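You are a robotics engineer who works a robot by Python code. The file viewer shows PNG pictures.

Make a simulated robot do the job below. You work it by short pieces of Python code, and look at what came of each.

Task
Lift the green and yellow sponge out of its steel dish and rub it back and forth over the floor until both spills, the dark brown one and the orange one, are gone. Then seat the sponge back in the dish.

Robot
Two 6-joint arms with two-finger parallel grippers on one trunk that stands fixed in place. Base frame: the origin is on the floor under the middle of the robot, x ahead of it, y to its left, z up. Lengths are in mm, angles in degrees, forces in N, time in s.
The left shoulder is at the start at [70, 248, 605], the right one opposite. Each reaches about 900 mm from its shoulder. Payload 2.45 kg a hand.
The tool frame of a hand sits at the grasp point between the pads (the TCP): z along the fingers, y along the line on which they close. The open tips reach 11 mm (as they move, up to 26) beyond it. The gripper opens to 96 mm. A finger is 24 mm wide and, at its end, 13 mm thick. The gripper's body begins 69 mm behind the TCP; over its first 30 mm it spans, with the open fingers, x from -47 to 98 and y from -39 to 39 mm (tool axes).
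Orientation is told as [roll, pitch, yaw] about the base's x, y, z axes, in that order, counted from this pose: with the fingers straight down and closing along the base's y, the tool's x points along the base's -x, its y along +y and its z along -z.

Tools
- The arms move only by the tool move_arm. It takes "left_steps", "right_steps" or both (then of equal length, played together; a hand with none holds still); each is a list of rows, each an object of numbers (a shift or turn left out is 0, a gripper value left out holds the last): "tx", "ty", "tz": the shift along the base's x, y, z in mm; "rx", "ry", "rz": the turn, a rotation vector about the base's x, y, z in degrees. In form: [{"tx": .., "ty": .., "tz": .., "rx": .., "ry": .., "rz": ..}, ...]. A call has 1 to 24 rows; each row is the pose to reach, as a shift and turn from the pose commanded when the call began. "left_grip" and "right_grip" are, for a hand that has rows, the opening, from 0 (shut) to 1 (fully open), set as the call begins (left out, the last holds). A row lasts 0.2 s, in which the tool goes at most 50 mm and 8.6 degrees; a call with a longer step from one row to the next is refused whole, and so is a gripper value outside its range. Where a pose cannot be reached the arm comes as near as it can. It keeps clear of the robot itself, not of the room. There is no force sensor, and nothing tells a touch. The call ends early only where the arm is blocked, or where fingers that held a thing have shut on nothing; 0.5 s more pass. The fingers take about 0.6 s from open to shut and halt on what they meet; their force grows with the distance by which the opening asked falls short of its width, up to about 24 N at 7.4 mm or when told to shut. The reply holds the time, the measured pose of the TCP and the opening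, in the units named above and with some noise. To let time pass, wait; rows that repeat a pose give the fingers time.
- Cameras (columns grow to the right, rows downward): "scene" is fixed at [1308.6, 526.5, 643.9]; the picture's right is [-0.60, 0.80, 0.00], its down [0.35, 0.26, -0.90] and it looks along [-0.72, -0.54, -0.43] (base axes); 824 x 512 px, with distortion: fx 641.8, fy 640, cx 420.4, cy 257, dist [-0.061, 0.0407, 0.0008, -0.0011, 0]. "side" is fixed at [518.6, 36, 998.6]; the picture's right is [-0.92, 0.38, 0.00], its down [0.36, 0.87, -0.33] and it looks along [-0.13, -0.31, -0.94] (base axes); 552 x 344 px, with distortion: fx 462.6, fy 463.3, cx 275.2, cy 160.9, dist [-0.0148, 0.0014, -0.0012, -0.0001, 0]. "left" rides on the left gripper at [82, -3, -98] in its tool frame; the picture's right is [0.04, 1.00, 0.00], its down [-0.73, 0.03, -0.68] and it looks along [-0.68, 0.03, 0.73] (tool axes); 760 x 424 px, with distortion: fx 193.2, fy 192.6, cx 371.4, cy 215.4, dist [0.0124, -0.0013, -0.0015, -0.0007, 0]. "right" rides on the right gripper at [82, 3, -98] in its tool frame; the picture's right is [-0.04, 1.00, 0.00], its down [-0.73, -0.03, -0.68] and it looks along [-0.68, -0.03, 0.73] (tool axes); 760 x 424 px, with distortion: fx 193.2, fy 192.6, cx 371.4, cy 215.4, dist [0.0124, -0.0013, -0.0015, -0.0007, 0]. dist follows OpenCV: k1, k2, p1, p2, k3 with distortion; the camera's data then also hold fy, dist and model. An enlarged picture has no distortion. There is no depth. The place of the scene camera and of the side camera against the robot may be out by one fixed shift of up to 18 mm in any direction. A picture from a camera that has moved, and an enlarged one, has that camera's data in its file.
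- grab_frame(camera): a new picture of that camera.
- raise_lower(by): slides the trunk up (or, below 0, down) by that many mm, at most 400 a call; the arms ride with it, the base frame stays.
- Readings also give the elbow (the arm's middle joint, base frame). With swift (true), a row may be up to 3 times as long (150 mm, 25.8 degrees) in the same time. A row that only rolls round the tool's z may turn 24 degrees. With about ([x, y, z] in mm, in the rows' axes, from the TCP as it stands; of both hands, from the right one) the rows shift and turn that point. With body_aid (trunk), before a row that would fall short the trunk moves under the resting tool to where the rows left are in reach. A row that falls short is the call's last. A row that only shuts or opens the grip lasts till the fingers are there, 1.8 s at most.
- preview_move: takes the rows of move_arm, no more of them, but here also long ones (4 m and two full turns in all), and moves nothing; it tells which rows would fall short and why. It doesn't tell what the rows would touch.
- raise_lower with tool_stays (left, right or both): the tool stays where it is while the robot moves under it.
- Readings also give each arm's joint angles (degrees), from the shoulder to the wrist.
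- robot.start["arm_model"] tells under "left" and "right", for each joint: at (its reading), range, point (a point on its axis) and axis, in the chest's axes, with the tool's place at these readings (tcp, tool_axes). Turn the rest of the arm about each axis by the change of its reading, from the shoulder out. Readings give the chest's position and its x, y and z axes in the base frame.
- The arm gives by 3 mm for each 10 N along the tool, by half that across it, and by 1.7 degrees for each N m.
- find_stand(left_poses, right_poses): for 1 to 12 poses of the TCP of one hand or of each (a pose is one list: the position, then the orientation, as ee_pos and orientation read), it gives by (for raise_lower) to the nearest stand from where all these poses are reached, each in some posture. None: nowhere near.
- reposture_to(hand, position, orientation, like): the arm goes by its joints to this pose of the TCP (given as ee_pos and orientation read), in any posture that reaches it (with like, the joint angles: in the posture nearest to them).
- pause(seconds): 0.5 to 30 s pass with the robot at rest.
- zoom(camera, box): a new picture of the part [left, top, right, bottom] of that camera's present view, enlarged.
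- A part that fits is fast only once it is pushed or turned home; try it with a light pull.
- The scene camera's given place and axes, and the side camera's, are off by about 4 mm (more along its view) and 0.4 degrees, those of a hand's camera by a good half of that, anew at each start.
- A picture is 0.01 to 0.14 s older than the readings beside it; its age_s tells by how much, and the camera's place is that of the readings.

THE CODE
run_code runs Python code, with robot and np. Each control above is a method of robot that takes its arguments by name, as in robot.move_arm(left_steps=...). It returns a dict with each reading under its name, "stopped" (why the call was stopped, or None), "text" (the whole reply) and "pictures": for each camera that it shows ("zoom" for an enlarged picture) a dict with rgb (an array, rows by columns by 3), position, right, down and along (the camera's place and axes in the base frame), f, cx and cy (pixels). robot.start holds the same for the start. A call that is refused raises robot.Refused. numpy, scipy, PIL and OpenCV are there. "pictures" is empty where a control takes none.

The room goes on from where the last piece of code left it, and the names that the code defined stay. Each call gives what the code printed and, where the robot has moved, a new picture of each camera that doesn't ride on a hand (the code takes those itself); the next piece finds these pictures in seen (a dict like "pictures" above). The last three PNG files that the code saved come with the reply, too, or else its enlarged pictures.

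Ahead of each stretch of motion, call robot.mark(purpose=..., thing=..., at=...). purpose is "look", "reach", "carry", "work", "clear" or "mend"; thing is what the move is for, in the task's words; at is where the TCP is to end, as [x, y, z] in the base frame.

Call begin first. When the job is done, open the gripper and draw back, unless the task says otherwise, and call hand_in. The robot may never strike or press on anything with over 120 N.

Request:
begin()

```text
The code runs in /workdir/runs/start0.
time_s: 0.0
left_ee_pos: [561.9, 248.2, 249.7]
left_orientation: [-0.1, -0.1, -0.1]
left_gripper_width: 96.1
left_joint angles: [115.5, 0.0, 0.0, 94.9, 0.0, -20.5, -0.1]
left_elbow: [422.0, 243.7, 736.5]
right_ee_pos: [263.6, -384.5, 249.4]
right_orientation: [0.2, 0.2, 0.0]
right_gripper_width: 95.8
right_joint angles: [133.3, 74.2, 0.0, 144.0, 54.1, 54.6, -107.3]
right_elbow: [170.0, -612.8, 652.2]
trunk travel left (down, up): [-89.0, 751.0]
chest position: [1.4, -1.4, 604.9]
chest axes: [[1.0, 0.0, -0.0032], [0.0, 1.0, 0.0013], [0.0032, -0.0013, 1.0]]
at 0 s; pictures: scene, side
```

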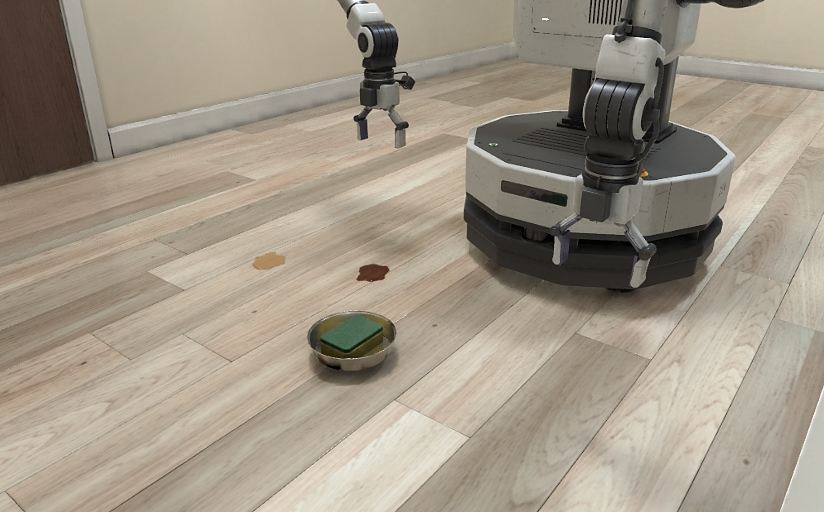

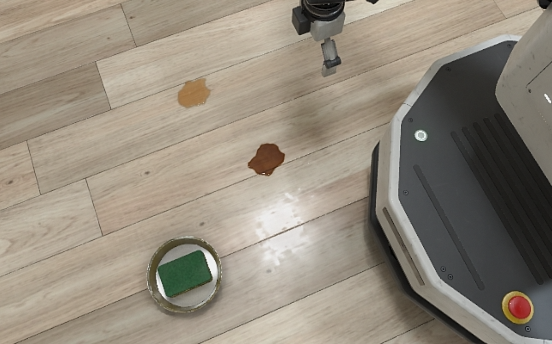

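```python
import cv2, json
from PIL import Image
S=robot.start
print(S.keys())
print(S['text'])
print(S['arm_model'])
for k,p in S['pictures'].items():
    print(k,{a:b for a,b in p.items() if a!='rgb'})
z1=robot.zoom(camera='scene',box=[290,295,415,385])
z2=robot.zoom(camera='side',box=[130,225,240,325])
for z in (z1,z2):
    print(z['text'])
    for k,p in z['pictures'].items():
        print(k,p['rgb'].shape,{a:b for a,b in p.items() if a!='rgb'})
```

```text
dict_keys(['stopped', 'text', 'time_s', 'left_ee_pos', 'left_orientation', 'left_gripper_width', 'left_joint angles', 'left_elbow', 'right_ee_pos', 'right_orientation', 'right_gripper_width', 'right_joint angles', 'right_elbow', 'trunk travel left (down, up)', 'chest position', 'chest axes', 'pictures', 'arm_model'])
time_s: 0.0
left_ee_pos: [561.9, 248.2, 249.7]
left_orientation: [-0.1, -0.1, -0.1]
left_gripper_width: 96.1
left_joint angles: [115.5, 0.0, 0.0, 94.9, 0.0, -20.5, -0.1]
left_elbow: [422.0, 243.7, 736.5]
right_ee_pos: [263.6, -384.5, 249.4]
right_orientation: [0.2, 0.2, 0.0]
right_gripper_width: 95.8
right_joint angles: [133.3, 74.2, 0.0, 144.0, 54.1, 54.6, -107.3]
right_elbow: [170.0, -612.8, 652.2]
trunk travel left (down, up): [-89.0, 751.0]
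chest position: [1.4, -1.4, 604.9]
chest axes: [[1.0, 0.0, -0.0032], [0.0, 1.0, 0.0013], [0.0032, -0.0013, 1.0]]
{'left': {'at': [115.51, 0.03, 0.0, 94.85, 0.05, -20.46, -0.07], 'range': [[-66.0, 170.0], [-23.0, 147.0], [0.0, 0.0], [2.0, 144.0], [-164.0, 164.0], [-115.0, 115.0], [-172.0, 172.0]], 'point': [[68.0, 176.7, 0.2], [68.0, 249.0, 0.1], [169.6, 249.1, 49.0], [420.1, 249.4, 135.2], [484.5, 249.3, 53.1], [559.8, 249.0, -144.7], [560.2, 248.9, -199.7]], 'axis': [[0.0, -1.0, 0.0013], [-0.4336, 0.0012, 0.9011], [0.0, 0.0, 0.0], [-0.0004, 1.0, -0.0015], [-0.3558, 0.0013, 0.9346], [0.0012, -1.0, 0.0018], [-0.0067, 0.0018, 1.0]], 'slides': [False, False, False, False, False, False, False], 'tcp': [561.2, 248.6, -351.3], 'tool_axes': [[-1.0, 0.0, -0.0067], [0.0, 1.0, -0.0018], [0.0067, -0.0018, -1.0]]}, 'right': {'at': [133.34, 74.16, 0.0, 144.0, 54.06, 54.56, -107.31], 'range': [[-66.0, 170.0], [-23.0, 147.0], [0.0, 0.0], [2.0, 144.0], [-164.0, 164.0], [-115.0, 115.0], [-172.0, 172.0]], 'point': [[68.0, -175.1, 0.7], [68.0, -247.4, 0.8], [90.4, -355.9, 22.1], [163.8, -608.9, 49.4], [209.0, -549.0, -23.0], [260.8, -384.5, -145.6], [261.0, -384.5, -200.6]], 'axis': [[0.0, -1.0, 0.0013], [0.6887, -0.0009, -0.7251], [0.0, 0.0, 0.0], [0.6976, 0.2738, 0.6621], [0.2447, 0.7775, -0.5793], [-0.9547, 0.2976, -0.0037], [0.0038, -0.0004, -1.0]], 'slides': [False, False, False, False, False, False, False], 'tcp': [261.5, -384.6, -352.2], 'tool_axes': [[-1.0, 0.0, -0.0038], [0.0, 1.0, -0.0004], [0.0038, -0.0004, -1.0]]}}
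scene {'position': array([1308.6,  526.5,  643.9]), 'right': array([-0.6046,  0.7965,  0.    ]), 'down': array([ 0.3458,  0.2625, -0.9009]), 'along': array([-0.7175, -0.5447, -0.4341]), 'f': 641.8, 'cx': 420.4, 'cy': 257.0, 'fy': 640.0, 'dist': array([-0.061 ,  0.0407,  0.0008, -0.0011,  0.    ]), 'model': 'radial', 'age_s': 0.098}
right {'position': array([ 180.1, -381.8,  347.5]), 'right': array([0.0404, 0.9992, 0.0011]), 'down': array([ 0.7357, -0.0305,  0.6766]), 'along': array([ 0.6761, -0.0264, -0.7364]), 'f': 193.2, 'cx': 371.4, 'cy': 215.4, 'fy': 192.6, 'dist': array([ 0.0124, -0.0013, -0.0015, -0.0007,  0.    ]), 'model': 'radial', 'age_s': 0.089}
left {'position': array([481.3, 244.8, 347.5]), 'right': array([-0.0415,  0.9991,  0.0022]), 'down': array([0.7332, 0.0289, 0.6794]), 'along': array([ 0.6788,  0.0299, -0.7338]), 'f': 193.2, 'cx': 371.4, 'cy': 215.4, 'fy': 192.6, 'dist': array([ 0.0124, -0.0013, -0.0015, -0.0007,  0.    ]), 'model': 'radial', 'age_s': 0.1}
side {'position': array([518.6,  36. , 998.6]), 'right': array([-0.9236,  0.3834,  0.    ]), 'down': array([ 0.3615,  0.8708, -0.3331]), 'along': array([-0.1277, -0.3077, -0.9429]), 'f': 462.6, 'cx': 275.2, 'cy': 160.9, 'fy': 463.3, 'dist': array([-0.0148,  0.0014, -0.0012, -0.0001,  0.    ]), 'model': 'radial', 'age_s': 0.1}
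5.63 times; it has an f, cx and cy of its own
zoom (511, 824, 3) {'position': array([1308.6,  526.5,  643.9]), 'right': array([-0.6046,  0.7965,  0.    ]), 'down': array([ 0.3458,  0.2625, -0.9009]), 'along': array([-0.7175, -0.5447, -0.4341]), 'f': 3615.6, 'cx': 795.6, 'cy': -214.8, 'age_s': 0.098}
3.45 times; it has an f, cx and cy of its own
zoom (347, 552, 3) {'position': array([518.6,  36. , 998.6]), 'right': array([-0.9236,  0.3834,  0.    ]), 'down': array([ 0.3615,  0.8708, -0.3331]), 'along': array([-0.1277, -0.3077, -0.9429]), 'f': 1594.9, 'cx': 587.9, 'cy': -221.1, 'age_s': 0.1}
at 0 s; pictures: 002_zoom.png, 003_zoom.png
```

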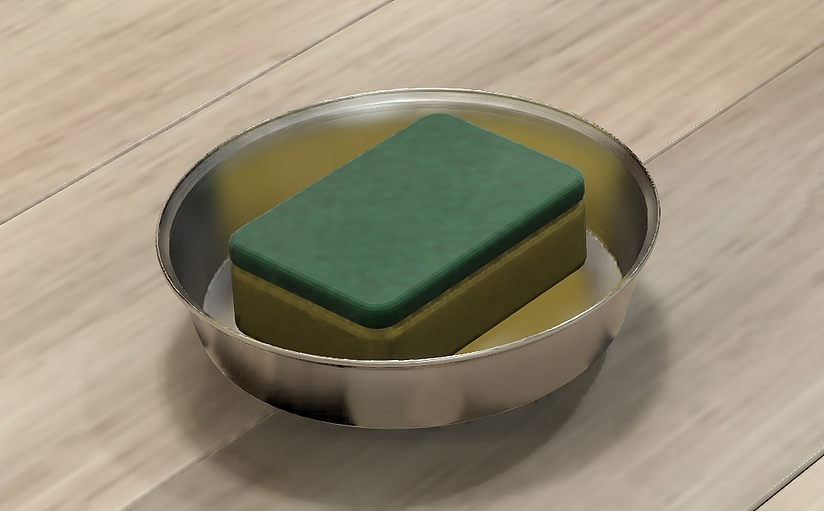

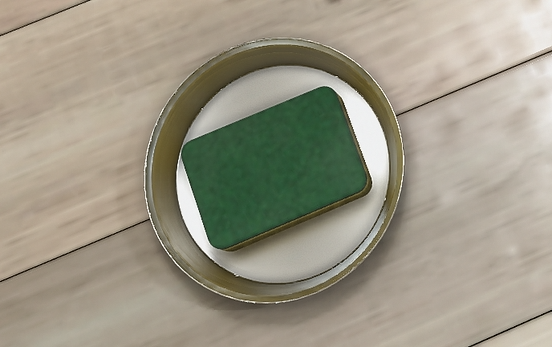

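```python
def ray(p,u,v):
    fy=p.get('fy',p['f'])
    if 'dist' in p and p['dist'] is not None:
        K=np.array([[p['f'],0,p['cx']],[0,fy,p['cy']],[0,0,1.]])
        x,y=cv2.undistortPoints(np.array([[[u,v]]],float),K,np.array(p['dist'],float))[0,0]
    else:
        x,y=(u-p['cx'])/p['f'],(v-p['cy'])/fy
    d=np.array(p['along'])+x*np.array(p['right'])+y*np.array(p['down'])
    return np.array(p['position'],float),d/np.linalg.norm(d)
def onz(p,u,v,z=0):
    o,d=ray(p,u,v); return o+d*(z-o[2])/d[2]
def proj(p,X):
    X=np.atleast_2d(np.array(X,float))-p['position']
    c=np.stack([X@p['right'],X@p['down'],X@p['along']],1)
    fy=p.get('fy',p['f'])
    K=np.array([[p['f'],0,p['cx']],[0,fy,p['cy']],[0,0,1.]])
    d=np.array(p.get('dist',np.zeros(5)),float)
    return cv2.projectPoints(c,np.zeros(3),np.zeros(3),K,d)[0][:,0]
def tri(obs):
    A=np.zeros((3,3));b=np.zeros(3);R=[]
    for p,u,v in obs:
        o,d=ray(p,u,v);M=np.eye(3)-np.outer(d,d);A+=M;b+=M@o;R.append((o,M))
    X=np.linalg.solve(A,b)
    return X,[float(np.linalg.norm(M@(X-o))) for o,M in R]
np.set_printoptions(precision=1,suppress=True)
a=z1['pictures']['zoom'];b=z2['pictures']['zoom']
for (u,v),(s,t) in [((222,245),(178,146)),((378,314),(214,254)),((592,175),(374,187)),((438,108),(333,82))]:
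    print(tri([(a,u,v),(b,s,t)]))
P=S['pictures']
print('brown',onz(P['scene'],372,272),onz(P['side'],266,159))
print('orange',onz(P['scene'],269,261),onz(P['side'],194,93))
Image.fromarray(P['left']['rgb']).save('l.png');Image.fromarray(P['right']['rgb']).save('r.png')
z3=robot.zoom(camera='side',box=[155,65,305,185])
z4=robot.zoom(camera='scene',box=[235,220,405,320])
Image.fromarray(np.vstack([cv2.resize(z3['pictures']['zoom']['rgb'],(824,515)),z4['pictures']['zoom']['rgb']])).save('sp.png')
```

```text
(array([ 695.2, -152.3,   60.9]), [1.1740332950810222, 1.1740332950810173])
(array([695.1, -88.2,  62.5]), [0.04070621896515982, 0.04070621896527139])
(array([599.7, -88.6,  61.3]), [0.4536293385104726, 0.4536293385104386])
(array([ 600.5, -152.6,   62.4]), [0.9145078651137318, 0.9145078651138672])
brown [ 369.7 -320.2    0. ] [ 401.1 -302.2    0. ]
orange [ 470.4 -544.6    0. ] [ 497.9 -525.4    0. ]
at 0 s; pictures: l.png, r.png, sp.png
```

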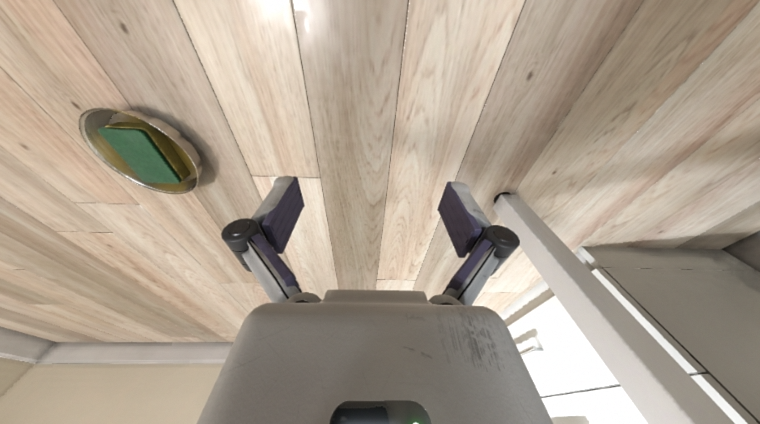

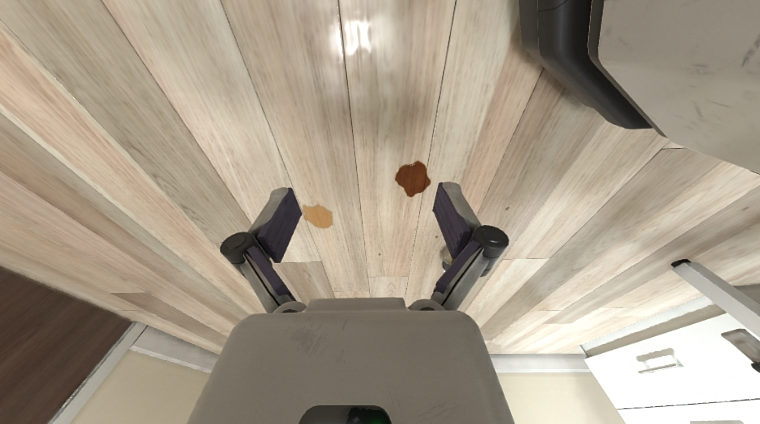

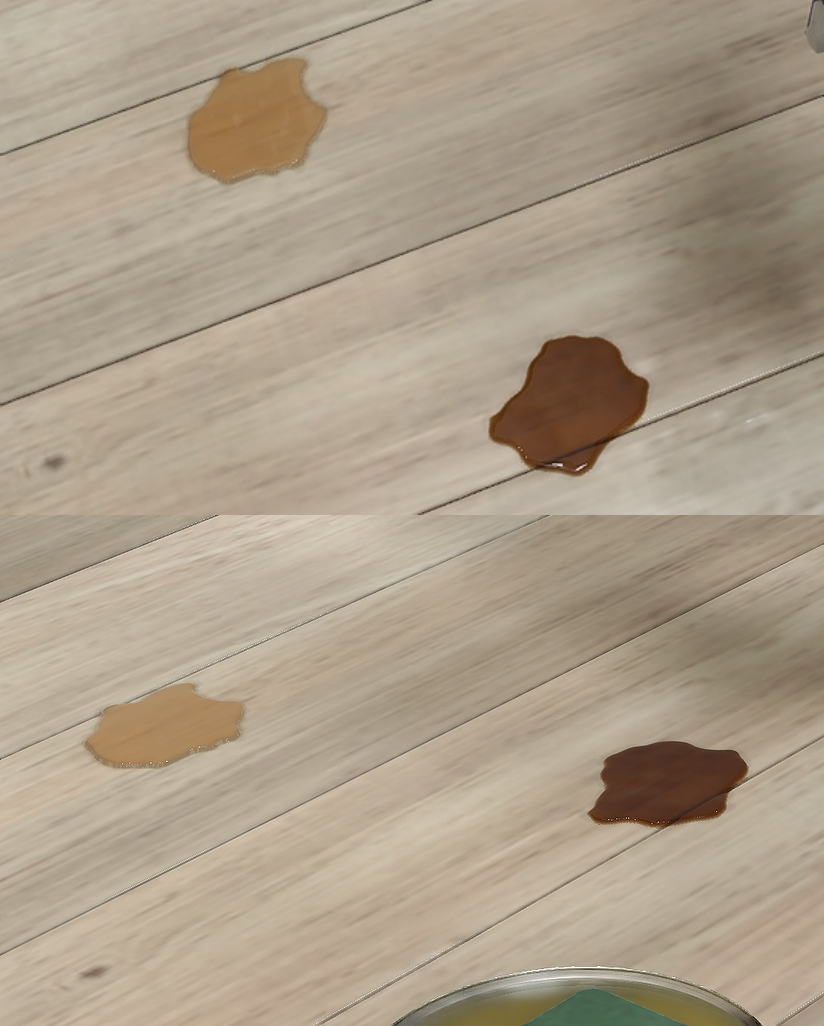

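```python
print(tri([(P['scene'],372,272),(P['side'],266,159)]),onz(P['right'],412.5,178))
print(tri([(P['scene'],269,261),(P['side'],194,93)]),onz(P['right'],318,216))
z5=robot.zoom(camera='right',box=[290,150,450,240])
z6=robot.zoom(camera='left',box=[60,100,230,200])
for z in (z3,z4,z5,z6):
    p=z['pictures']['zoom'];print(p['rgb'].shape,p['f'],p['cx'],p['cy'],p['position'])
```

```text
(array([ 402.6, -293. ,   22.2]), [1.9218757471233836, 1.9218757471233634]) [ 397.3 -304.9    0. ]
(array([ 497.4, -512.4,   20.6]), [1.556514598740643, 1.5565145987407807]) [ 495.8 -524.8    0. ]
(347, 552, 3) 1337.1 406.8 276.8 [518.6  36.  998.6]
(511, 824, 3) 3096.9 898.2 192.3 [1308.6  526.5  643.9]
(422, 760, 3) 903.5 386.1 305.8 [ 180.1 -381.8  347.5]
(422, 760, 3) 817.1 1316.5 482.2 [481.3 244.8 347.5]
at 0 s; pictures: 006_zoom.png, 007_zoom.png
```

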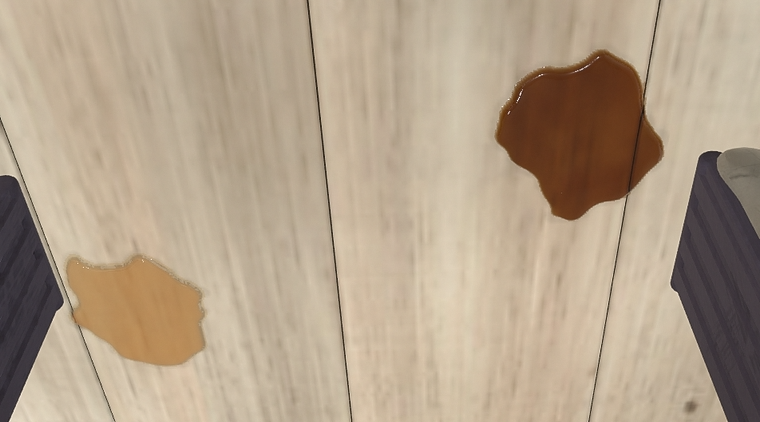

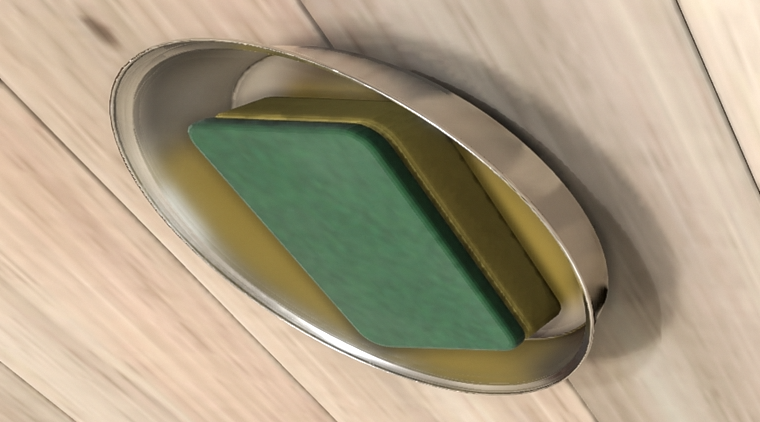

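```python
c=z6['pictures']['zoom']
for z in (38,41,44):
    print(z,[onz(c,u,v,z) for u,v in [(181,126),(358,131),(522,351),(370,347)]])
from scipy.optimize import least_squares
def circ(pts):
    pts=np.array(pts)[:,:2]
    r=least_squares(lambda q:np.linalg.norm(pts-q[:2],axis=1)-q[2],[*pts.mean(0),70])
    return r.x,np.abs(r.fun).max()
rim_a=[(156,240),(175,185),(240,128),(330,97),(430,88),(530,100),(610,133),(661,208),(640,272),(560,329),(460,360),(380,365),(280,352),(190,308)]
rim_b=[(144,185),(155,122),(200,64),(275,38),(350,60),(395,115),(404,160),(385,232),(340,283),(270,303),(200,284),(160,240)]
rim_c=[(109,100),(130,58),(195,39),(280,54),(380,95),(480,160),(560,243),(595,320),(575,372),(510,394),(420,380),(310,337),(210,262),(140,180)]
for z in (50,55,60): print(z,circ([onz(a,*q,z) for q in rim_a]),circ([onz(b,*q,z) for q in rim_b]))
for z in (30,35,40): print(z,circ([onz(c,*q,z) for q in rim_c]))
bot_b=[(176,180),(190,122),(230,80),(285,66),(345,85),(380,125),(389,170),(375,225),(340,265),(280,284),(225,270),(190,232)]
print('inner floor',circ([onz(b,*q,24) for q in bot_b]))
# sponge vertical edge
for X in ([600.5,-89.5,z] for z in (62,52,24,22)):
    print(X,proj(a,X))
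# spill outlines
d=z5['pictures']['zoom']
def outline(p,seed,thr):
    hsv=cv2.cvtColor(p['rgb'],cv2.COLOR_RGB2HSV)
    m=(cv2.GaussianBlur(hsv[...,1],(5,5),0)>thr).astype(np.uint8)
    n,l=cv2.connectedComponents(m)
    m=(l==l[seed[1],seed[0]]).astype(np.uint8)
    cs=cv2.findContours(m,cv2.RETR_EXTERNAL,cv2.CHAIN_APPROX_NONE)[0]
    return max(cs,key=len)[:,0]
OUT={}
for nm,seed in (('brown',(580,130)),('orange',(140,310))):
    o=np.array([onz(d,*q) for q in outline(d,seed,95)]);OUT[nm]=o
    print(nm,o.min(0),o.max(0),o.mean(0))
e=z3['pictures']['zoom']
for nm,seed in (('brown',(385,270)),('orange',(172,82))):
    o=np.array([onz(e,*q,21) for q in outline(e,seed,90)])
    print(nm,o.min(0),o.max(0),o.mean(0))
```

```text
38 [array([ 606.2, -166. ,   38. ]), array([ 605.4, -102.7,   38. ]), array([ 701.6, -101.8,   38. ]), array([ 702.1, -168.1,   38. ])]
41 [array([ 605., -162.,   41.]), array([604.2, -99.3,  41. ]), array([699.4, -98.4,  41. ]), array([ 700. , -164.1,   41. ])]
44 [array([ 603.8, -158. ,   44. ]), array([603. , -95.9,  44. ]), array([697.3, -95. ,  44. ]), array([ 697.8, -160.1,   44. ])]
50 (array([ 638.2, -129.5,   77. ]), np.float64(1.3884013493975402)) (array([ 650.2, -122.7,   75.4]), np.float64(1.2268264488354532))
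55 (array([ 643.9, -124. ,   76.4]), np.float64(1.3767125024065479)) (array([ 649.5, -121.8,   75. ]), np.float64(1.2203599379714092))
60 (array([ 649.5, -118.5,   75.7]), np.float64(1.3650236547433963)) (array([ 648.8, -121. ,   74.6]), np.float64(1.2138934280979186))
30 (array([ 656. , -139.2,   77.1]), np.float64(1.4068263079351198))
35 (array([ 653.3, -133.1,   75.9]), np.float64(1.384671564646851))
40 (array([ 650.5, -127.1,   74.7]), np.float64(1.3625168186117236))
inner floor (array([ 650.2, -122.2,   63.6]), np.float64(1.462755889426404))
[600.5, -89.5, 62] [[589.4 173.3]]
[600.5, -89.5, 52] [[590.2 201.4]]
[600.5, -89.5, 24] [[592.4 278.8]]
[600.5, -89.5, 22] [[592.6 284.3]]
brown [ 358.9 -341.7   -0. ] [ 446.9 -265.5    0. ] [ 399.3 -303.3    0. ]
orange [ 460.4 -560.5   -0. ] [ 538.1 -490.5    0. ] [ 496.3 -525.6    0. ]
brown [ 360.3 -332.1   21. ] [ 448.1 -256.1   21. ] [ 403.1 -293.8   21. ]
orange [ 461.5 -550.1   21. ] [ 539.9 -479.9   21. ] [ 498.9 -514.1   21. ]
at 0 s; pictures: none, as the robot has not moved
```

```python
def ony(p,u,v,y):
    o,d=ray(p,u,v); return o+d*(y-o[1])/d[1]
for q in [(458,353),(520,311),(578,271),(480,268),(480,246)]:
    print(q,ony(a,*q,-87.5))
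for q in [(460,152),(556,303),(460,225),(445,232)]:
    print(q,ony(c,*q,-97.5))
print('base',[onz(P['side'],*q,150)-[0,10,21] for q in [(378,143),(369,200),(372,228),(405,290),(460,343)]])
print('base top',[onz(P['side'],*q,260)-[0,10,21] for q in [(385,130),(376,205),(430,65),(500,36)]])
poses=[[649,-131,40,0,0,0],[649,-131,120,0,0,0],[400,-245,30,0,0,0],[400,-365,30,0,0,0],[500,-590,30,0,0,0],[500,-465,30,0,0,0]]
print(robot.find_stand(right_poses=poses))
print(robot.preview_move(right_steps=[dict(tx=385,ty=253,tz=-130),dict(tx=385,ty=253,tz=-209)])['text'])
```

```text
(458, 353) [663.9 -87.5  32.3]
(520, 311) [636.3 -87.5  32.2]
(578, 271) [609.5 -87.5  32.3]
(480, 268) [652.9 -87.5  56.2]
(480, 246) [652.4 -87.5  63.6]
(460, 152) [623.  -97.5  11.3]
(556, 303) [691.5 -97.5  13.3]
(460, 225) [645.2 -97.5  30.7]
(445, 232) [644.7 -97.5  38.1]
base [array([ 201.9, -207.6,  129. ]), array([ 269.9, -110.6,  129. ]), array([288.5, -60.5, 129. ]), array([283.9,  61.8, 129. ]), array([237.7, 176.7, 129. ])]
base top [array([ 220.8, -194.4,  239. ]), array([295.3, -80.9, 239. ]), array([  85.7, -277.9,  239. ]), array([ -66.8, -282.3,  239. ])]
{'stopped': None, 'text': 'by: None', 'by': None, 'pictures': {}}
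every row is in reach
at 0 s; pictures: scene, side
```

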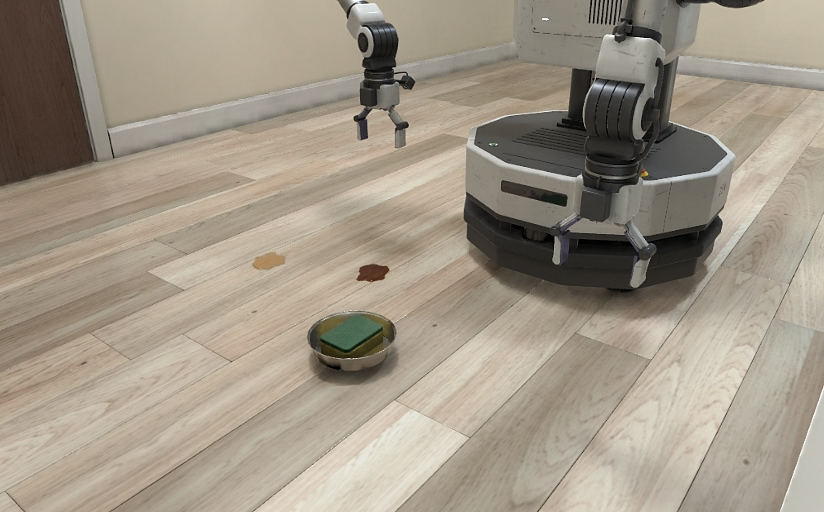

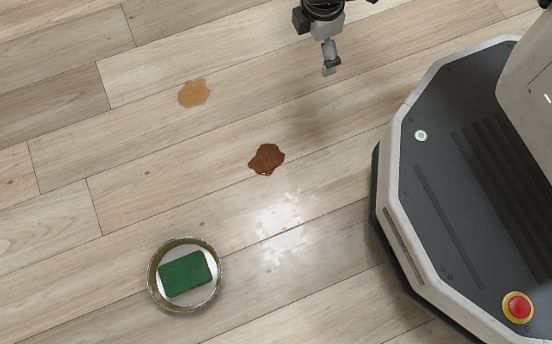

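```python
for p in poses:
    print(p,robot.find_stand(right_poses=[p])['by'])
p0=np.array(S['right_ee_pos'])
def rows_abs(pts,p0): return [dict(tx=float(q[0]-p0[0]),ty=float(q[1]-p0[1]),tz=float(q[2]-p0[2])) for q in pts]
print(robot.preview_move(right_steps=rows_abs([[649,-131,120],[649,-131,40],[649,-131,110],[403,-303,80],[403,-303,28],[403,-245,28],[403,-365,28],[498,-465,28],[498,-590,28]],p0))['text'])
```

```text
[649, -131, 40, 0, 0, 0] None
[649, -131, 120, 0, 0, 0] 0.0
[400, -245, 30, 0, 0, 0] 0.0
[400, -365, 30, 0, 0, 0] 0.0
[500, -590, 30, 0, 0, 0] None
[500, -465, 30, 0, 0, 0] 0.0
right hand would fall short: row 8, 9 (row 8: the arm can't take that pose from this posture; short by 89.0 mm and 0.0 degrees; another posture of the arm reaches the last pose; with body_aid the robot looks for a place from which the rows are in reach)
at 0 s; pictures: scene, side
```

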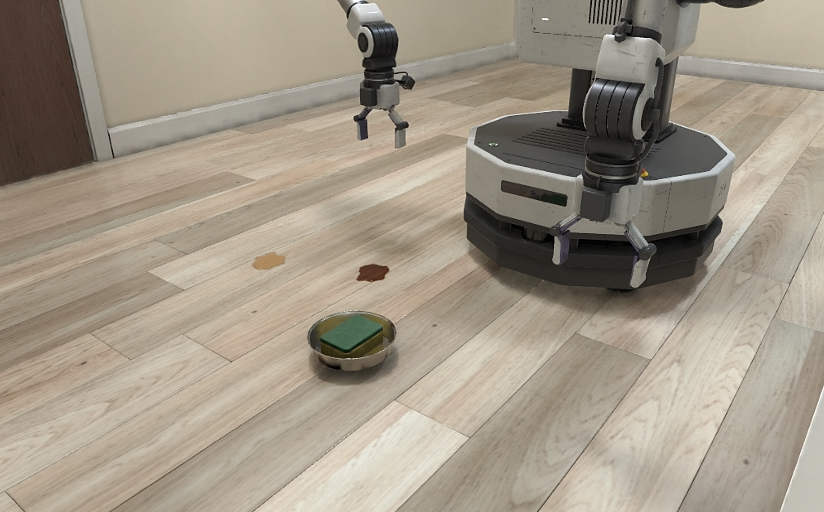

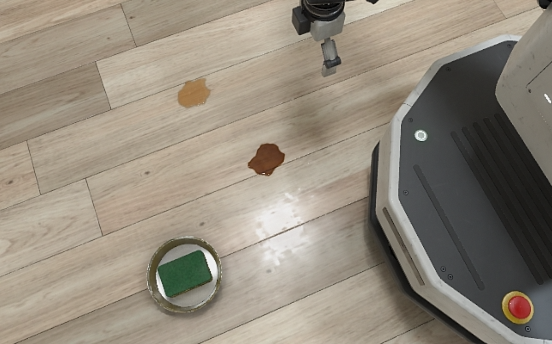

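```python
from scipy.spatial.transform import Rotation as Rot
M=S['arm_model']['right']
q_at=np.array(M['at']);rng=np.array(M['range']);PT=np.array(M['point']);AX=np.array(M['axis'])
T0=np.array(M['tool_axes']).T;tcp0=np.array(M['tcp'])
Cp=np.array(S['chest position']);Ca=np.array(S['chest axes']).T
J=[0,1,3,4,5,6]
def fk(q,dz=0,full=False):
    R=np.eye(3);t=np.zeros(3);pts=[]
    for i in J:
        pts.append(Ca@(R@PT[i]+t)+Cp+[0,0,dz])
        Ri=Rot.from_rotvec(AX[i]/np.linalg.norm(AX[i])*np.radians(q[i]-q_at[i])).as_matrix()
        t=R@(PT[i]-Ri@PT[i])+t;R=R@Ri
    p=Ca@(R@tcp0+t)+Cp+[0,0,dz];RR=Ca@R@T0
    return (p,RR,pts) if full else (p,RR)
Rdown=np.diag([-1.,1,-1])
def Rof(rpy): return Rot.from_euler('xyz',rpy,degrees=True).as_matrix()@Rdown
def ik(p,rpy,q0,dz=0):
    Rt=Rof(rpy)
    def f(x):
        q=np.zeros(7);q[J]=x;pp,RR=fk(q,dz)
        return np.r_[pp-p,200*Rot.from_matrix(RR@Rt.T).as_rotvec()]
    x0=np.clip(np.array(q0)[J],rng[J,0]+.01,rng[J,1]-.01)
    r=least_squares(f,x0,bounds=(rng[J,0],rng[J,1]),max_nfev=60)
    q=np.zeros(7);q[J]=r.x
    return q,np.linalg.norm(r.fun)
def allik(p,rpy,dz,n=14):
    rs=np.random.RandomState(0);out=[]
    for k in range(n):
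        q,e=ik(p,rpy,rs.uniform(rng[:,0],rng[:,1]),dz)
        if e<.5 and not any(np.abs(q-o).max()<3 for o in out): out.append(q)
    return out
for dz in (0,-85):
    print('dz',dz)
    for p in ([263.6,-384.5,249.4+dz],[649,-131,42],[403,-245,30],[403,-365,30],[498,-465,30],[498,-525,30],[498,-590,30]):
        print(p,allik(np.array(p,float),[0,0,0],dz))
```

```text
dz 0
[263.6, -384.5, 249.4] [array([ 131.5,   71. ,    0. ,  143.7,   52.8,   51.8, -104.4]), array([ 131.4,   70.9,    0. ,  143.7, -127.3,  -51.8,   75.6])]
[649, -131, 42] []
[403, -245, 30] [array([85.8, -0.6,  0. , 98.7,  0.2, 12.8,  0.4])]
[403, -365, 30] [array([ 85.9,  17.9,   0. ,  95.4,  -7.8,   9.4, -10.2])]
[498, -465, 30] [array([ 82.3,  24.5,   0. ,  68. ,  12.1, -15.3, -36. ])]
[498, -525, 30] [array([ 79.2,  29.4,   0. ,  59.1,  14.1, -22.1, -42.1])]
[498, -590, 30] [array([ 72.9,  33.4,   0. ,  44.2,  17.5, -32.6, -47.1])]
dz -85
[263.6, -384.5, 164.4] [array([ 131.5,   71. ,    0. ,  143.7,   52.8,   51.8, -104.4]), array([ 131.4,   70.9,    0. ,  143.7, -127.3,  -51.8,   75.6])]
[649, -131, 42] [array([ 87.6, -11.3,   0. ,  49.3,  -0.8, -38.3,  11.9])]
[403, -245, 30] [array([ 98.7,  -0.8,   0. , 112.2,  -0.5,  13.5,   1.3])]
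[403, -365, 30] [array([ 99.7,  22.4,   0. , 108.9,  20.4,  10.6, -42.2]), array([  99.7,   22.4,    0. ,  108.9, -159.6,  -10.6,  137.8])]
[498, -465, 30] [array([ 97.3,  29.1,   0. ,  82.9, -14.9, -14. , -14.4])]
[498, -525, 30] [array([ 95.6,  34.7,   0. ,  75.2,  -9.5, -19.6, -25.6])]
[498, -590, 30] [array([ 91.8,  39.1,   0. ,  63.8,  -2.4, -27.6, -37. ])]
at 0 s; pictures: none, as the robot has not moved
```

```python
for dz in (-45,-60):
    print('dz',dz)
    for p in ([649,-131,42],[649,-131,120],[395,-245,30],[412,-245,30],[395,-365,30],[412,-365,30],[403,-303,70],[490,-465,30],[498,-525,70],[505,-590,30]):
        print(p,ik(np.array(p,float),[0,0,0],[90,10,0,80,0,10 if p[0]<450 else -20,-10],dz))
def ik_j5(p,rpy,j5,q0,dz):
    Rt=Rof(rpy)
    def f(x):
        q=np.zeros(7);q[J]=x;pp,RR=fk(q,dz)
        return np.r_[10*(pp-p),57*Rot.from_matrix(RR@Rt.T).as_rotvec(),10*(q[4]-j5)]
    x0=np.clip(np.array(q0)[J],rng[J,0]+.01,rng[J,1]-.01)
    r=least_squares(f,x0,bounds=(rng[J,0],rng[J,1]),max_nfev=80)
    q=np.zeros(7);q[J]=r.x
    return q,np.degrees(Rot.from_matrix(fk(q,dz)[1]@Rt.T).as_rotvec())
dz=-60
q=np.array(S['right_joint angles'])
A=np.array([263.6,-384.5,189.4]);B=np.array([649,-131,115])
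for s in np.linspace(0,1,15):
    p=A+(B-A)*s
    q,e=ik(p,[0,0,0],q,dz);print(p,q,round(e,1))
```

```text
dz -45
[649, -131, 42] (array([ 79.7, -10.7,   0. ,  39.1,  -2.9, -40.9,  12.7]), np.float64(2.839262556029927e-13))
[649, -131, 120] (array([ 93.9, -11.8,   0. ,  56.2,   1.3, -37.6,  10.8]), np.float64(8.192396419395611e-13))
[395, -245, 30] (array([ 92.4,  -0.7,   0. , 107.5,  -0.1,  15.1,   0.8]), np.float64(7.554390121244808e-14))
[412, -245, 30] (array([ 92.8,  -0.7,   0. , 104.8,  -0.2,  12. ,   0.8]), np.float64(2.7394045578219716e-13))
[395, -365, 30] (array([ 93. ,  20.7,   0. , 104.2,   5.4,  11.5, -25.9]), np.float64(1.3519186103071691e-11))
[412, -365, 30] (array([ 93.2,  19.7,   0. , 101.5,   7.3,   8.5, -26.9]), np.float64(2.3859835947520297e-12))
[403, -303, 70] (array([ 98.9,  10.7,   0. , 111.5,   7.5,  12.8, -17.9]), np.float64(3.3559417700166856e-13))
[490, -465, 30] (array([ 90.8,  27.5,   0. ,  78.4,  -1.8, -12.3, -25.7]), np.float64(5.360234129642762e-13))
[498, -525, 70] (array([ 95.6,  34.7,   0. ,  75.2,  -9.5, -19.6, -25.6]), np.float64(6.412997411928785e-13))
[505, -590, 30] (array([ 82.6,  35.8,   0. ,  54. ,   8.6, -30.3, -43. ]), np.float64(1.5716311811178625e-12))
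dz -60
[649, -131, 42] (array([ 82.9, -10.9,   0. ,  43.4,  -2.1, -39.6,  12.4]), np.float64(7.003788561377168e-14))
[649, -131, 120] (array([ 96.2, -12. ,   0. ,  58.5,   2.1, -37.6,  10.3]), np.float64(3.342137423852328e-13))
[395, -245, 30] (array([ 94.7,  -0.7,   0. , 109.9,  -0.2,  15.2,   1. ]), np.float64(1.8229832269137806e-11))
[412, -245, 30] (array([ 95.1,  -0.7,   0. , 107.1,  -0.3,  12. ,   1. ]), np.float64(8.368262340703099e-13))
[395, -365, 30] (array([ 95.5,  21.5,   0. , 106.6,  10. ,  11.6, -31.2]), np.float64(3.498974629900712e-13))
[412, -365, 30] (array([ 95.6,  20.5,   0. , 103.8,  13. ,   8.7, -33.3]), np.float64(3.7817436914953257e-13))
[403, -303, 70] (array([101.3,  11.2,   0. , 113.6,  10. ,  12.7, -20.7]), np.float64(1.4642608293287058e-11))
[490, -465, 30] (array([ 93.5,  28.3,   0. ,  80.9,  -7.7, -12.3, -20.7]), np.float64(8.409044190441137e-12))
[498, -525, 70] (array([ 98.4,  35.6,   0. ,  77.4, -14.3, -20. , -21.8]), np.float64(1.783217637747195e-13))
[505, -590, 30] (array([ 85.8,  36.7,   0. ,  57.2,   5.1, -29.5, -41.1]), np.float64(8.554835792934568e-13))
[ 263.6 -384.5  189.4] [ 131.5   71.     0.   143.7   52.8   51.8 -104.4] 0.0
[ 291.1 -366.4  184.1] [123.6  49.8   0.  140.9  45.1  36.6 -83.4] 0.0
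[ 318.7 -348.3  178.8] [120.4  36.5   0.  137.6  39.7  28.1 -68.8] 0.0
[ 346.2 -330.2  173.5] [118.6  26.4   0.  133.7  35.6  21.4 -57.2] 0.0
[ 373.7 -312.1  168.1] [117.3  18.2   0.  129.4  32.3  15.6 -47.7] 0.0
[ 401.2 -294.   162.8] [116.3  11.6   0.  124.7  30.2  10.2 -40.2] 0.0
[ 428.8 -275.9  157.5] [115.2   6.2   0.  119.5  30.9   5.2 -36.5] 0.0
[ 456.3 -257.8  152.2] [114.1   1.8   0.  114.   93.    0.8 -94.7] 0.0
[ 483.8 -239.6  146.9] [112.6  -1.7   0.  108.1   8.2  -4.6  -6.6] 0.0
[ 511.4 -221.5  141.6] [111.   -4.6   0.  101.6  10.   -9.4  -5.7] 0.0
[ 538.9 -203.4  136.3] [108.9  -6.8   0.   94.7   9.  -14.3  -2.3] 0.0
[ 566.4 -185.3  130.9] [106.5  -8.6   0.   87.1   7.4 -19.4   1.3] 0.0
[ 593.9 -167.2  125.6] [103.6 -10.1   0.   78.7   5.6 -24.8   4.7] 0.0
[ 621.5 -149.1  120.3] [100.  -11.2   0.   69.1   3.8 -30.7   7.7] 0.0
[ 649. -131.  115.] [ 95.5 -12.    0.   57.7   1.9 -37.6  10.4] 0.0
at 0 s; pictures: none, as the robot has not moved
```

```python
robot.mark(purpose='reach',thing='green and yellow sponge',at=[649,-131,42])
r=robot.raise_lower(by=-50);print(r['text'])
dz=r['chest position'][2]-Cp[2]
cmd_p=np.array(r['right_ee_pos'],float)   # commanded pose estimate
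cmd_R=Rot.identity()
def mkrows(pts,rvs=None):
    rows=[]
    for i,p in enumerate(pts):
        Rt=Rot.identity() if rvs is None else Rot.from_rotvec(np.radians(rvs[i]))
        rv=np.degrees((Rt*cmd_R.inv()).as_rotvec());d=np.array(p)-cmd_p
        rows.append(dict(tx=float(d[0]),ty=float(d[1]),tz=float(d[2]),rx=float(rv[0]),ry=float(rv[1]),rz=float(rv[2])))
    return rows
def go(pts,rvs=None,grip=None):
    global cmd_p,cmd_R,last
    kw=dict(right_steps=mkrows(pts,rvs))
    if grip is not None: kw['right_grip']=grip
    last=robot.move_arm(**kw)
    cmd_p=np.array(pts[-1],float);cmd_R=Rot.identity() if rvs is None else Rot.from_rotvec(np.radians(rvs[-1]))
    print('cmd',cmd_p,'stopped',last['stopped'],'t',last['time_s'],'pos',last['right_ee_pos'],last['right_orientation'],'w',last['right_gripper_width'],'q',last['right_joint angles'],'chest',last['chest position'])
    return last
def ease(n,ramp=3):
    v=np.array([min(1,(i+.6)/ramp,(n-i-.4)/ramp) for i in range(n)]);return np.cumsum(v)/v.sum()
def bez(ctrl,n,ramp=3):
    from scipy.special import comb
    C=np.array(ctrl,float);k=len(C)-1;t=np.linspace(0,1,400)[:,None]
    X=sum(comb(k,i)*t**i*(1-t)**(k-i)*C[i] for i in range(k+1))
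    L=np.r_[0,np.cumsum(np.linalg.norm(np.diff(X,axis=0),axis=1))]
    s=ease(n,ramp)*L[-1]
    return np.stack([np.interp(s,L,X[:,j]) for j in range(3)],1)
def smooth_wrist(pts,q0,dz,rpy=(0,0,0),w=0.12):
    # joint path with small tool tilt and a smooth forearm roll
    n=len(pts);Rt=Rof(rpy)
    qe,_=ik(pts[-1],rpy,[90,10,0,80,0,10 if pts[-1][0]<450 else -25,-10],dz)
    Q=[];q=np.array(q0,float)
    for i,p in enumerate(pts):
        q,_=ik_j5(p,rpy,q0[4]+(qe[4]-q0[4])*(i+1)/n,q,dz);Q.append(q)
    ex=[ik(p,rpy,q,dz)[0] for p,q in zip(pts,Q)]
    e5=np.array([e[4] for e in ex]);e6=np.array([e[5] for e in ex])
    def f(x):
        j=np.r_[q0[4],x,qe[4]]
        return np.r_[e6[:-1]*np.sin(np.radians(x-e5[:-1])),w*np.diff(j)]
    x=least_squares(f,[q[4] for q in Q[:-1]]).x;j5=np.r_[x,qe[4]]
    out=[ik_j5(p,rpy,j,q,dz) for p,j,q in zip(pts,j5,Q)]
    Rb=Rot.from_euler('xyz',rpy,degrees=True)
    rv=[np.degrees((Rot.from_rotvec(np.radians(o[1]))*Rb).as_rotvec()) for o in out]
    return [o[0] for o in out],rv
pts=bez([cmd_p,[470,-245,175],[640,-137,150],[649,-131,105]],14)
Q,rv=smooth_wrist(pts,r['right_joint angles'],dz)
for p,q,v in zip(pts,Q,rv):print(p,q,v)
pv=robot.preview_move(right_steps=mkrows(pts,rv));print(pv['text'])
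if pv['text'].startswith('every row'):
    go(pts,rv,grip=0.85)
    h=robot.grab_frame(camera='right')['pictures']['right'];Image.fromarray(h['rgb']).save('r.png')
    hz=robot.zoom(camera='right',box=[251,110,491,310])['pictures']['zoom'];Image.fromarray(hz['rgb']).save('rz.png')
```

```text
time_s: 1.3
left_ee_pos: [563.4, 248.0, 200.0]
left_orientation: [0.0, -0.1, -0.1]
left_gripper_width: 96.1
left_joint angles: [115.5, 0.0, 0.0, 94.7, -0.2, -20.6, 0.1]
left_elbow: [422.1, 247.2, 691.2]
right_ee_pos: [263.1, -385.6, 199.8]
right_orientation: [0.3, 0.2, 0.0]
right_gripper_width: 95.8
right_joint angles: [133.5, 74.2, 0.0, 143.9, 54.4, 54.5, -107.6]
right_elbow: [163.6, -609.2, 604.5]
trunk travel left (down, up): [-39.0, 801.0]
chest position: [1.6, -0.4, 555.1]
chest axes: [[1.0, 0.0, -0.0033], [0.0, 1.0, 0.0013], [0.0033, -0.0013, 1.0]]
[ 270.1 -380.8  199. ] [129.   64.9   0.  143.1  51.   47.2 -99. ] [-0. -0.  0.]
[ 289.  -368.1  196.7] [124.5  51.5   0.  141.3  46.4  37.8 -85.7] [-0. -0.  0.]
[ 319.6 -347.4  192.9] [121.2  36.4   0.  137.8  40.9  28.  -69.7] [ 0.  0. -0.]
[ 354.9 -323.7  188.3] [119.3  23.7   0.  133.   36.5  19.3 -55.9] [-0.  0. -0.]
[ 390.3 -300.1  183.6] [118.1  14.1   0.  127.5  33.2  12.  -45.1] [ 0.  -0.1  0. ]
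[ 425.7 -276.5  178.5] [117.    6.9   0.  121.4  28.6   5.8 -34.7] [ 0.3 -0.5  0. ]
[ 461.1 -253.1  172.9] [115.6   1.5   0.  114.5  20.4  -0.4 -21.7] [ 0.8 -0.7  0. ]
[ 496.6 -229.9  166.7] [113.7  -3.1   0.  106.4  13.5  -7.2 -10.6] [ 0.4 -0.2  0. ]
[ 531.9 -206.8  159.6] [111.2  -6.6   0.   97.6  10.4 -13.6  -3.9] [ 0.1 -0.   0. ]
[ 567.1 -183.9  151.2] [107.9  -8.9   0.   87.9   8.  -19.9   1. ] [-0.  0. -0.]
[ 601.8 -161.4  140.2] [103.5 -10.6   0.   76.7   5.5 -26.6   5.4] [ 0. -0.  0.]
[ 630.8 -142.8  126.5] [ 98.3 -11.4   0.   65.2   3.1 -32.9   8.8] [0. 0. 0.]
[ 645.8 -133.1  112.6] [ 94.  -11.7   0.   57.2   1.4 -36.7  10.6] [0. 0. 0.]
[ 649. -131.  105.] [ 92.3 -11.7   0.   54.5   0.8 -37.7  11.1] [-0. -0.  0.]
every row is in reach
cmd [ 649. -131.  105.] stopped None t 5.2 pos [649.0, -129.7, 108.2] [0.3, 0.2, 0.0] w 82.0 q [93.5, -11.8, 0.0, 56.3, 1.5, -37.1, 10.6] chest [2.9, -0.1, 555.2]
at 5 s; pictures: scene, side, r.png, rz.png
```

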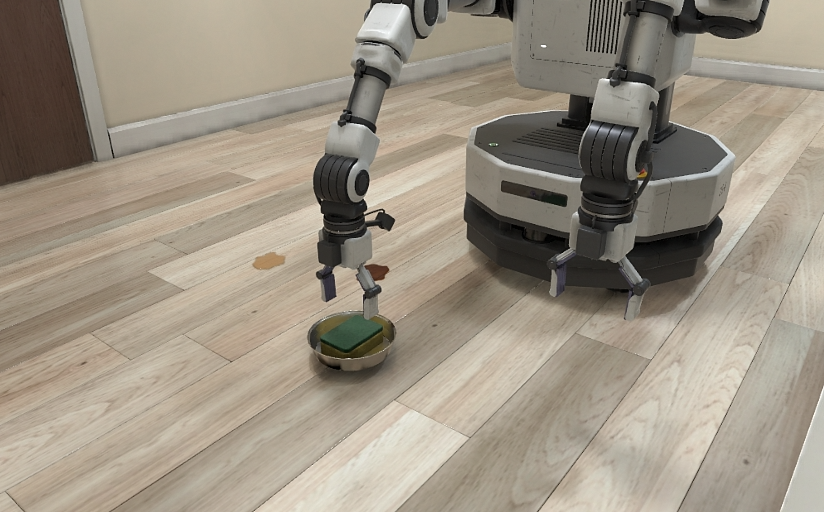

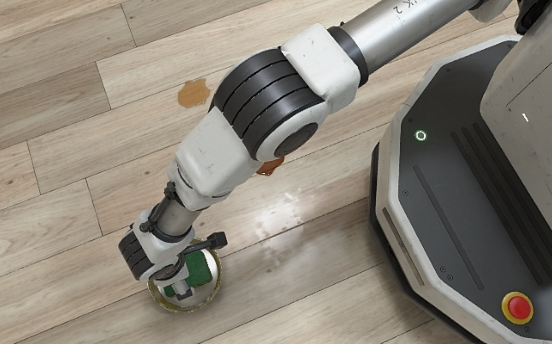

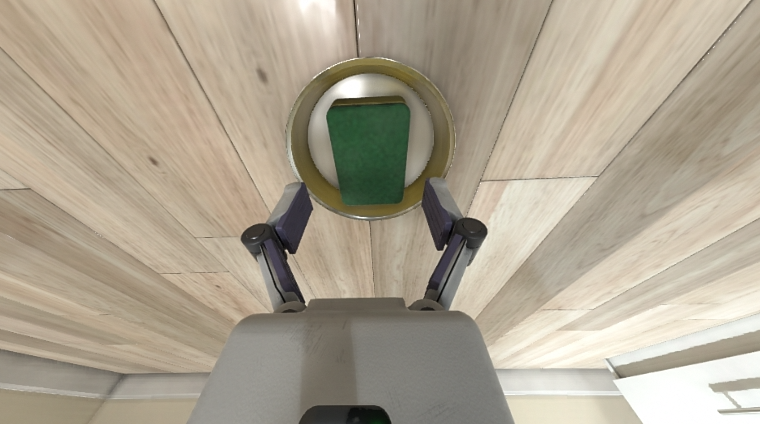

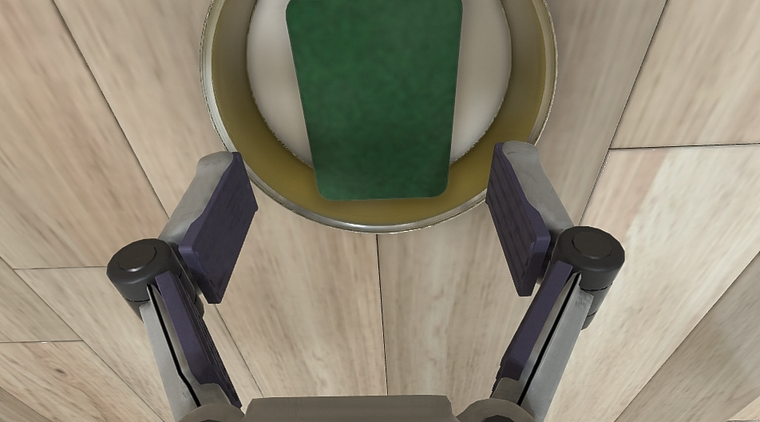

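```python
zz=robot.zoom(camera='right',box=[271,45,471,235]);hz2=zz['pictures']['zoom'];print(zz['text'],hz2['position'])
g=robot.grab_frame(camera='right');print(g['text'])
def green(p):
    hsv=cv2.cvtColor(cv2.GaussianBlur(p['rgb'],(3,3),0),cv2.COLOR_RGB2HSV)
    m=((hsv[...,0]>50)&(hsv[...,0]<90)&(hsv[...,1]>70)).astype(np.uint8)
    cs=cv2.findContours(m,cv2.RETR_EXTERNAL,cv2.CHAIN_APPROX_NONE)[0]
    return max(cs,key=cv2.contourArea)[:,0]
for z in (36,40,44):
    o=np.array([onz(hz2,*q,z) for q in green(hz2)])
    print(z,cv2.minAreaRect(o[:,:2].astype(np.float32)))
o=np.array([onz(b,*q,61) for q in green(b)]);print('side',cv2.minAreaRect(o[:,:2].astype(np.float32)))
tcp=np.array(last['right_ee_pos'])
for q in [(240,153),(257,207),(218,303)]: print('L',ony(hz,*q,tcp[1]-41)-tcp)
for q in [(497,144),(486,201),(520,296)]: print('R',ony(hz,*q,tcp[1]+41)-tcp)
sz=robot.zoom(camera='scene',box=[280,255,430,380])['pictures']['zoom']
```

```text
2.24 times; it has an f, cx and cy of its own [ 566.6 -127.3  205.3]
taken
36 ((655.2689208984375, -131.6043701171875), (99.54562377929688, 67.15843200683594), 0.149663046002388)
40 ((653.1739501953125, -131.50267028808594), (97.19365692138672, 65.57169342041016), 0.14966444671154022)
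44 ((651.0789794921875, -131.4010009765625), (94.84170532226562, 63.98495864868164), 0.1496657431125641)
side ((648.75048828125, -121.46031188964844), (93.99815368652344, 64.11125946044922), 0.32665619254112244)
L [-18.5 -41.   -3.9]
L [  1.9 -41.   -3.6]
L [ -1.1 -41.   36.5]
R [ -2.8  41.  -28.7]
R [ 24.6  41.  -29.9]
R [20.1 41.  20.9]
at 5 s; pictures: 025_zoom.png, 027_zoom.png
```

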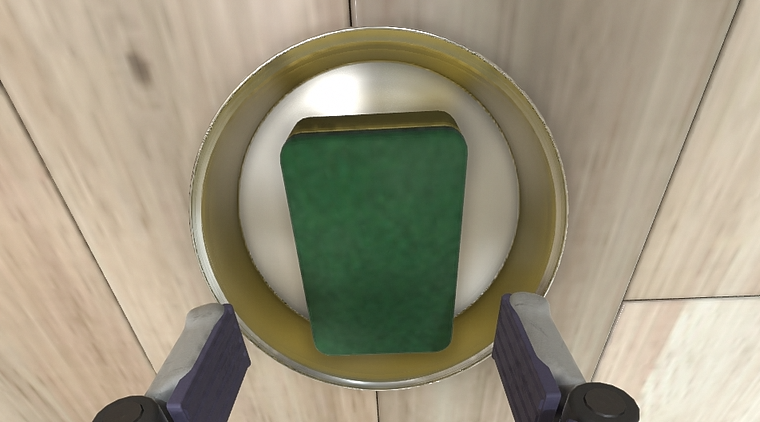

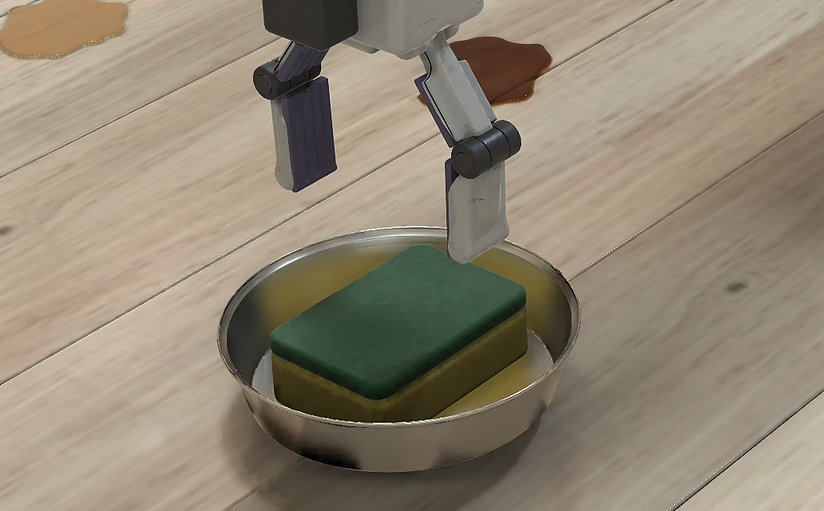

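```python
Rt=Rof(last['right_orientation'])
def fit_hand():
    obs=[((240,153),(1,-1,0)),((257,207),(-1,-1,0)),((218,303),(-1,-1,1)),((497,144),(1,1,0)),((486,201),(-1,1,0)),((520,296),(-1,1,1))]
    def f(x):
        dx,dy,zt,hw,L=x;out=[]
        for uv,(sx,sy,k) in obs:
            X=tcp+Rt@np.array([sx*hw+dx,sy*41+dy,zt-k*L]);out+=list(proj(hz,X)[0]-uv)
        return out
    r=least_squares(f,[0,0,16,11,42]);return r.x,r.fun
print(fit_hand(),hz['position'])
for zt in (14,16,18):
    print(zt,[onz(sz,*uv,tcp[2]-zt+21)-tcp for uv in [(294,192),(336,169),(447,252)]])
sd=robot.zoom(camera='side',box=[130,235,240,320])['pictures']['zoom']
sd2=robot.zoom(camera='side',box=[150,255,220,305])['pictures']['zoom']
```

```text
(array([ 1.6, -4.6, 12.9, 11. , 42. ]), array([-1.9,  0.1, -1.6, -1.2,  2.9,  0.6,  1. ,  0.6,  2.2, -1.9, -2.6,
        1.2])) [ 566.6 -127.3  205.3]
14 [array([ 18.1, -27.5,   7. ]), array([ -6.2, -27.3,   7. ]), array([15.6, 53.7,  7. ])]
16 [array([ 15.6, -30.1,   5. ]), array([ -8.7, -29.9,   5. ]), array([13.2, 51.4,  5. ])]
18 [array([ 13.2, -32.7,   3. ]), array([-11.2, -32.4,   3. ]), array([10.8, 49.1,  3. ])]
at 5 s; pictures: 028_zoom.png, 029_zoom.png
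```

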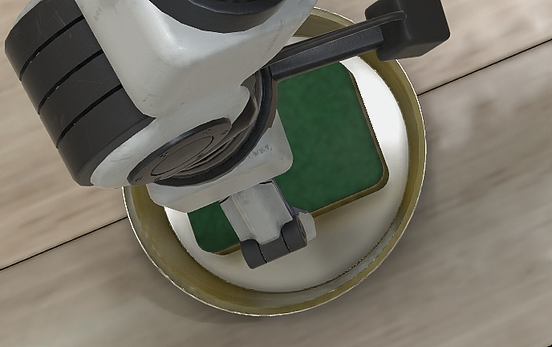

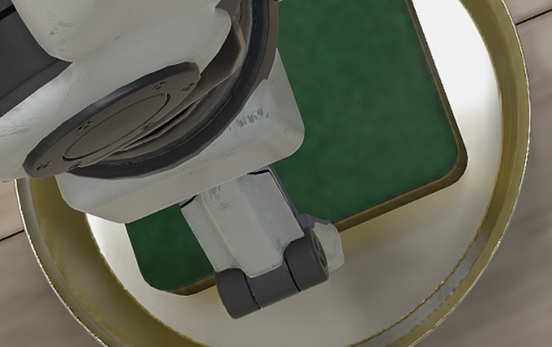

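```python
robot.mark(purpose='reach',thing='green and yellow sponge',at=[650,-129.5,43.5])
tgt=cmd_p+[1,0.3,-64]
go(bez([cmd_p,tgt],5,2))
go([tgt],grip=0.0)
GR_cmd=cmd_p.copy();GR_meas=np.array(last['right_ee_pos'])
h=robot.grab_frame(camera='right')['pictures']['right'];Image.fromarray(h['rgb']).save('r.png');h_grasp=h
sz=robot.zoom(camera='scene',box=[290,285,420,380])['pictures']['zoom'];Image.fromarray(sz['rgb']).save('sz.png')
```

```text
cmd [ 650.  -130.7   41. ] stopped None t 6.5 pos [648.5, -130.9, 42.3] [0.3, 0.3, 0.0] w 82.0 q [81.6, -10.7, 0.0, 41.8, -2.1, -40.0, 12.2] chest [3.0, -0.2, 555.2]
cmd [ 650.  -130.7   41. ] stopped None t 8.2 pos [650.4, -130.5, 44.2] [0.2, 0.1, -0.1] w 26.6 q [82.0, -10.7, 0.0, 42.3, -2.2, -39.7, 12.5] chest [2.5, -0.1, 555.3]
at 8 s; pictures: scene, side, r.png, sz.png
```

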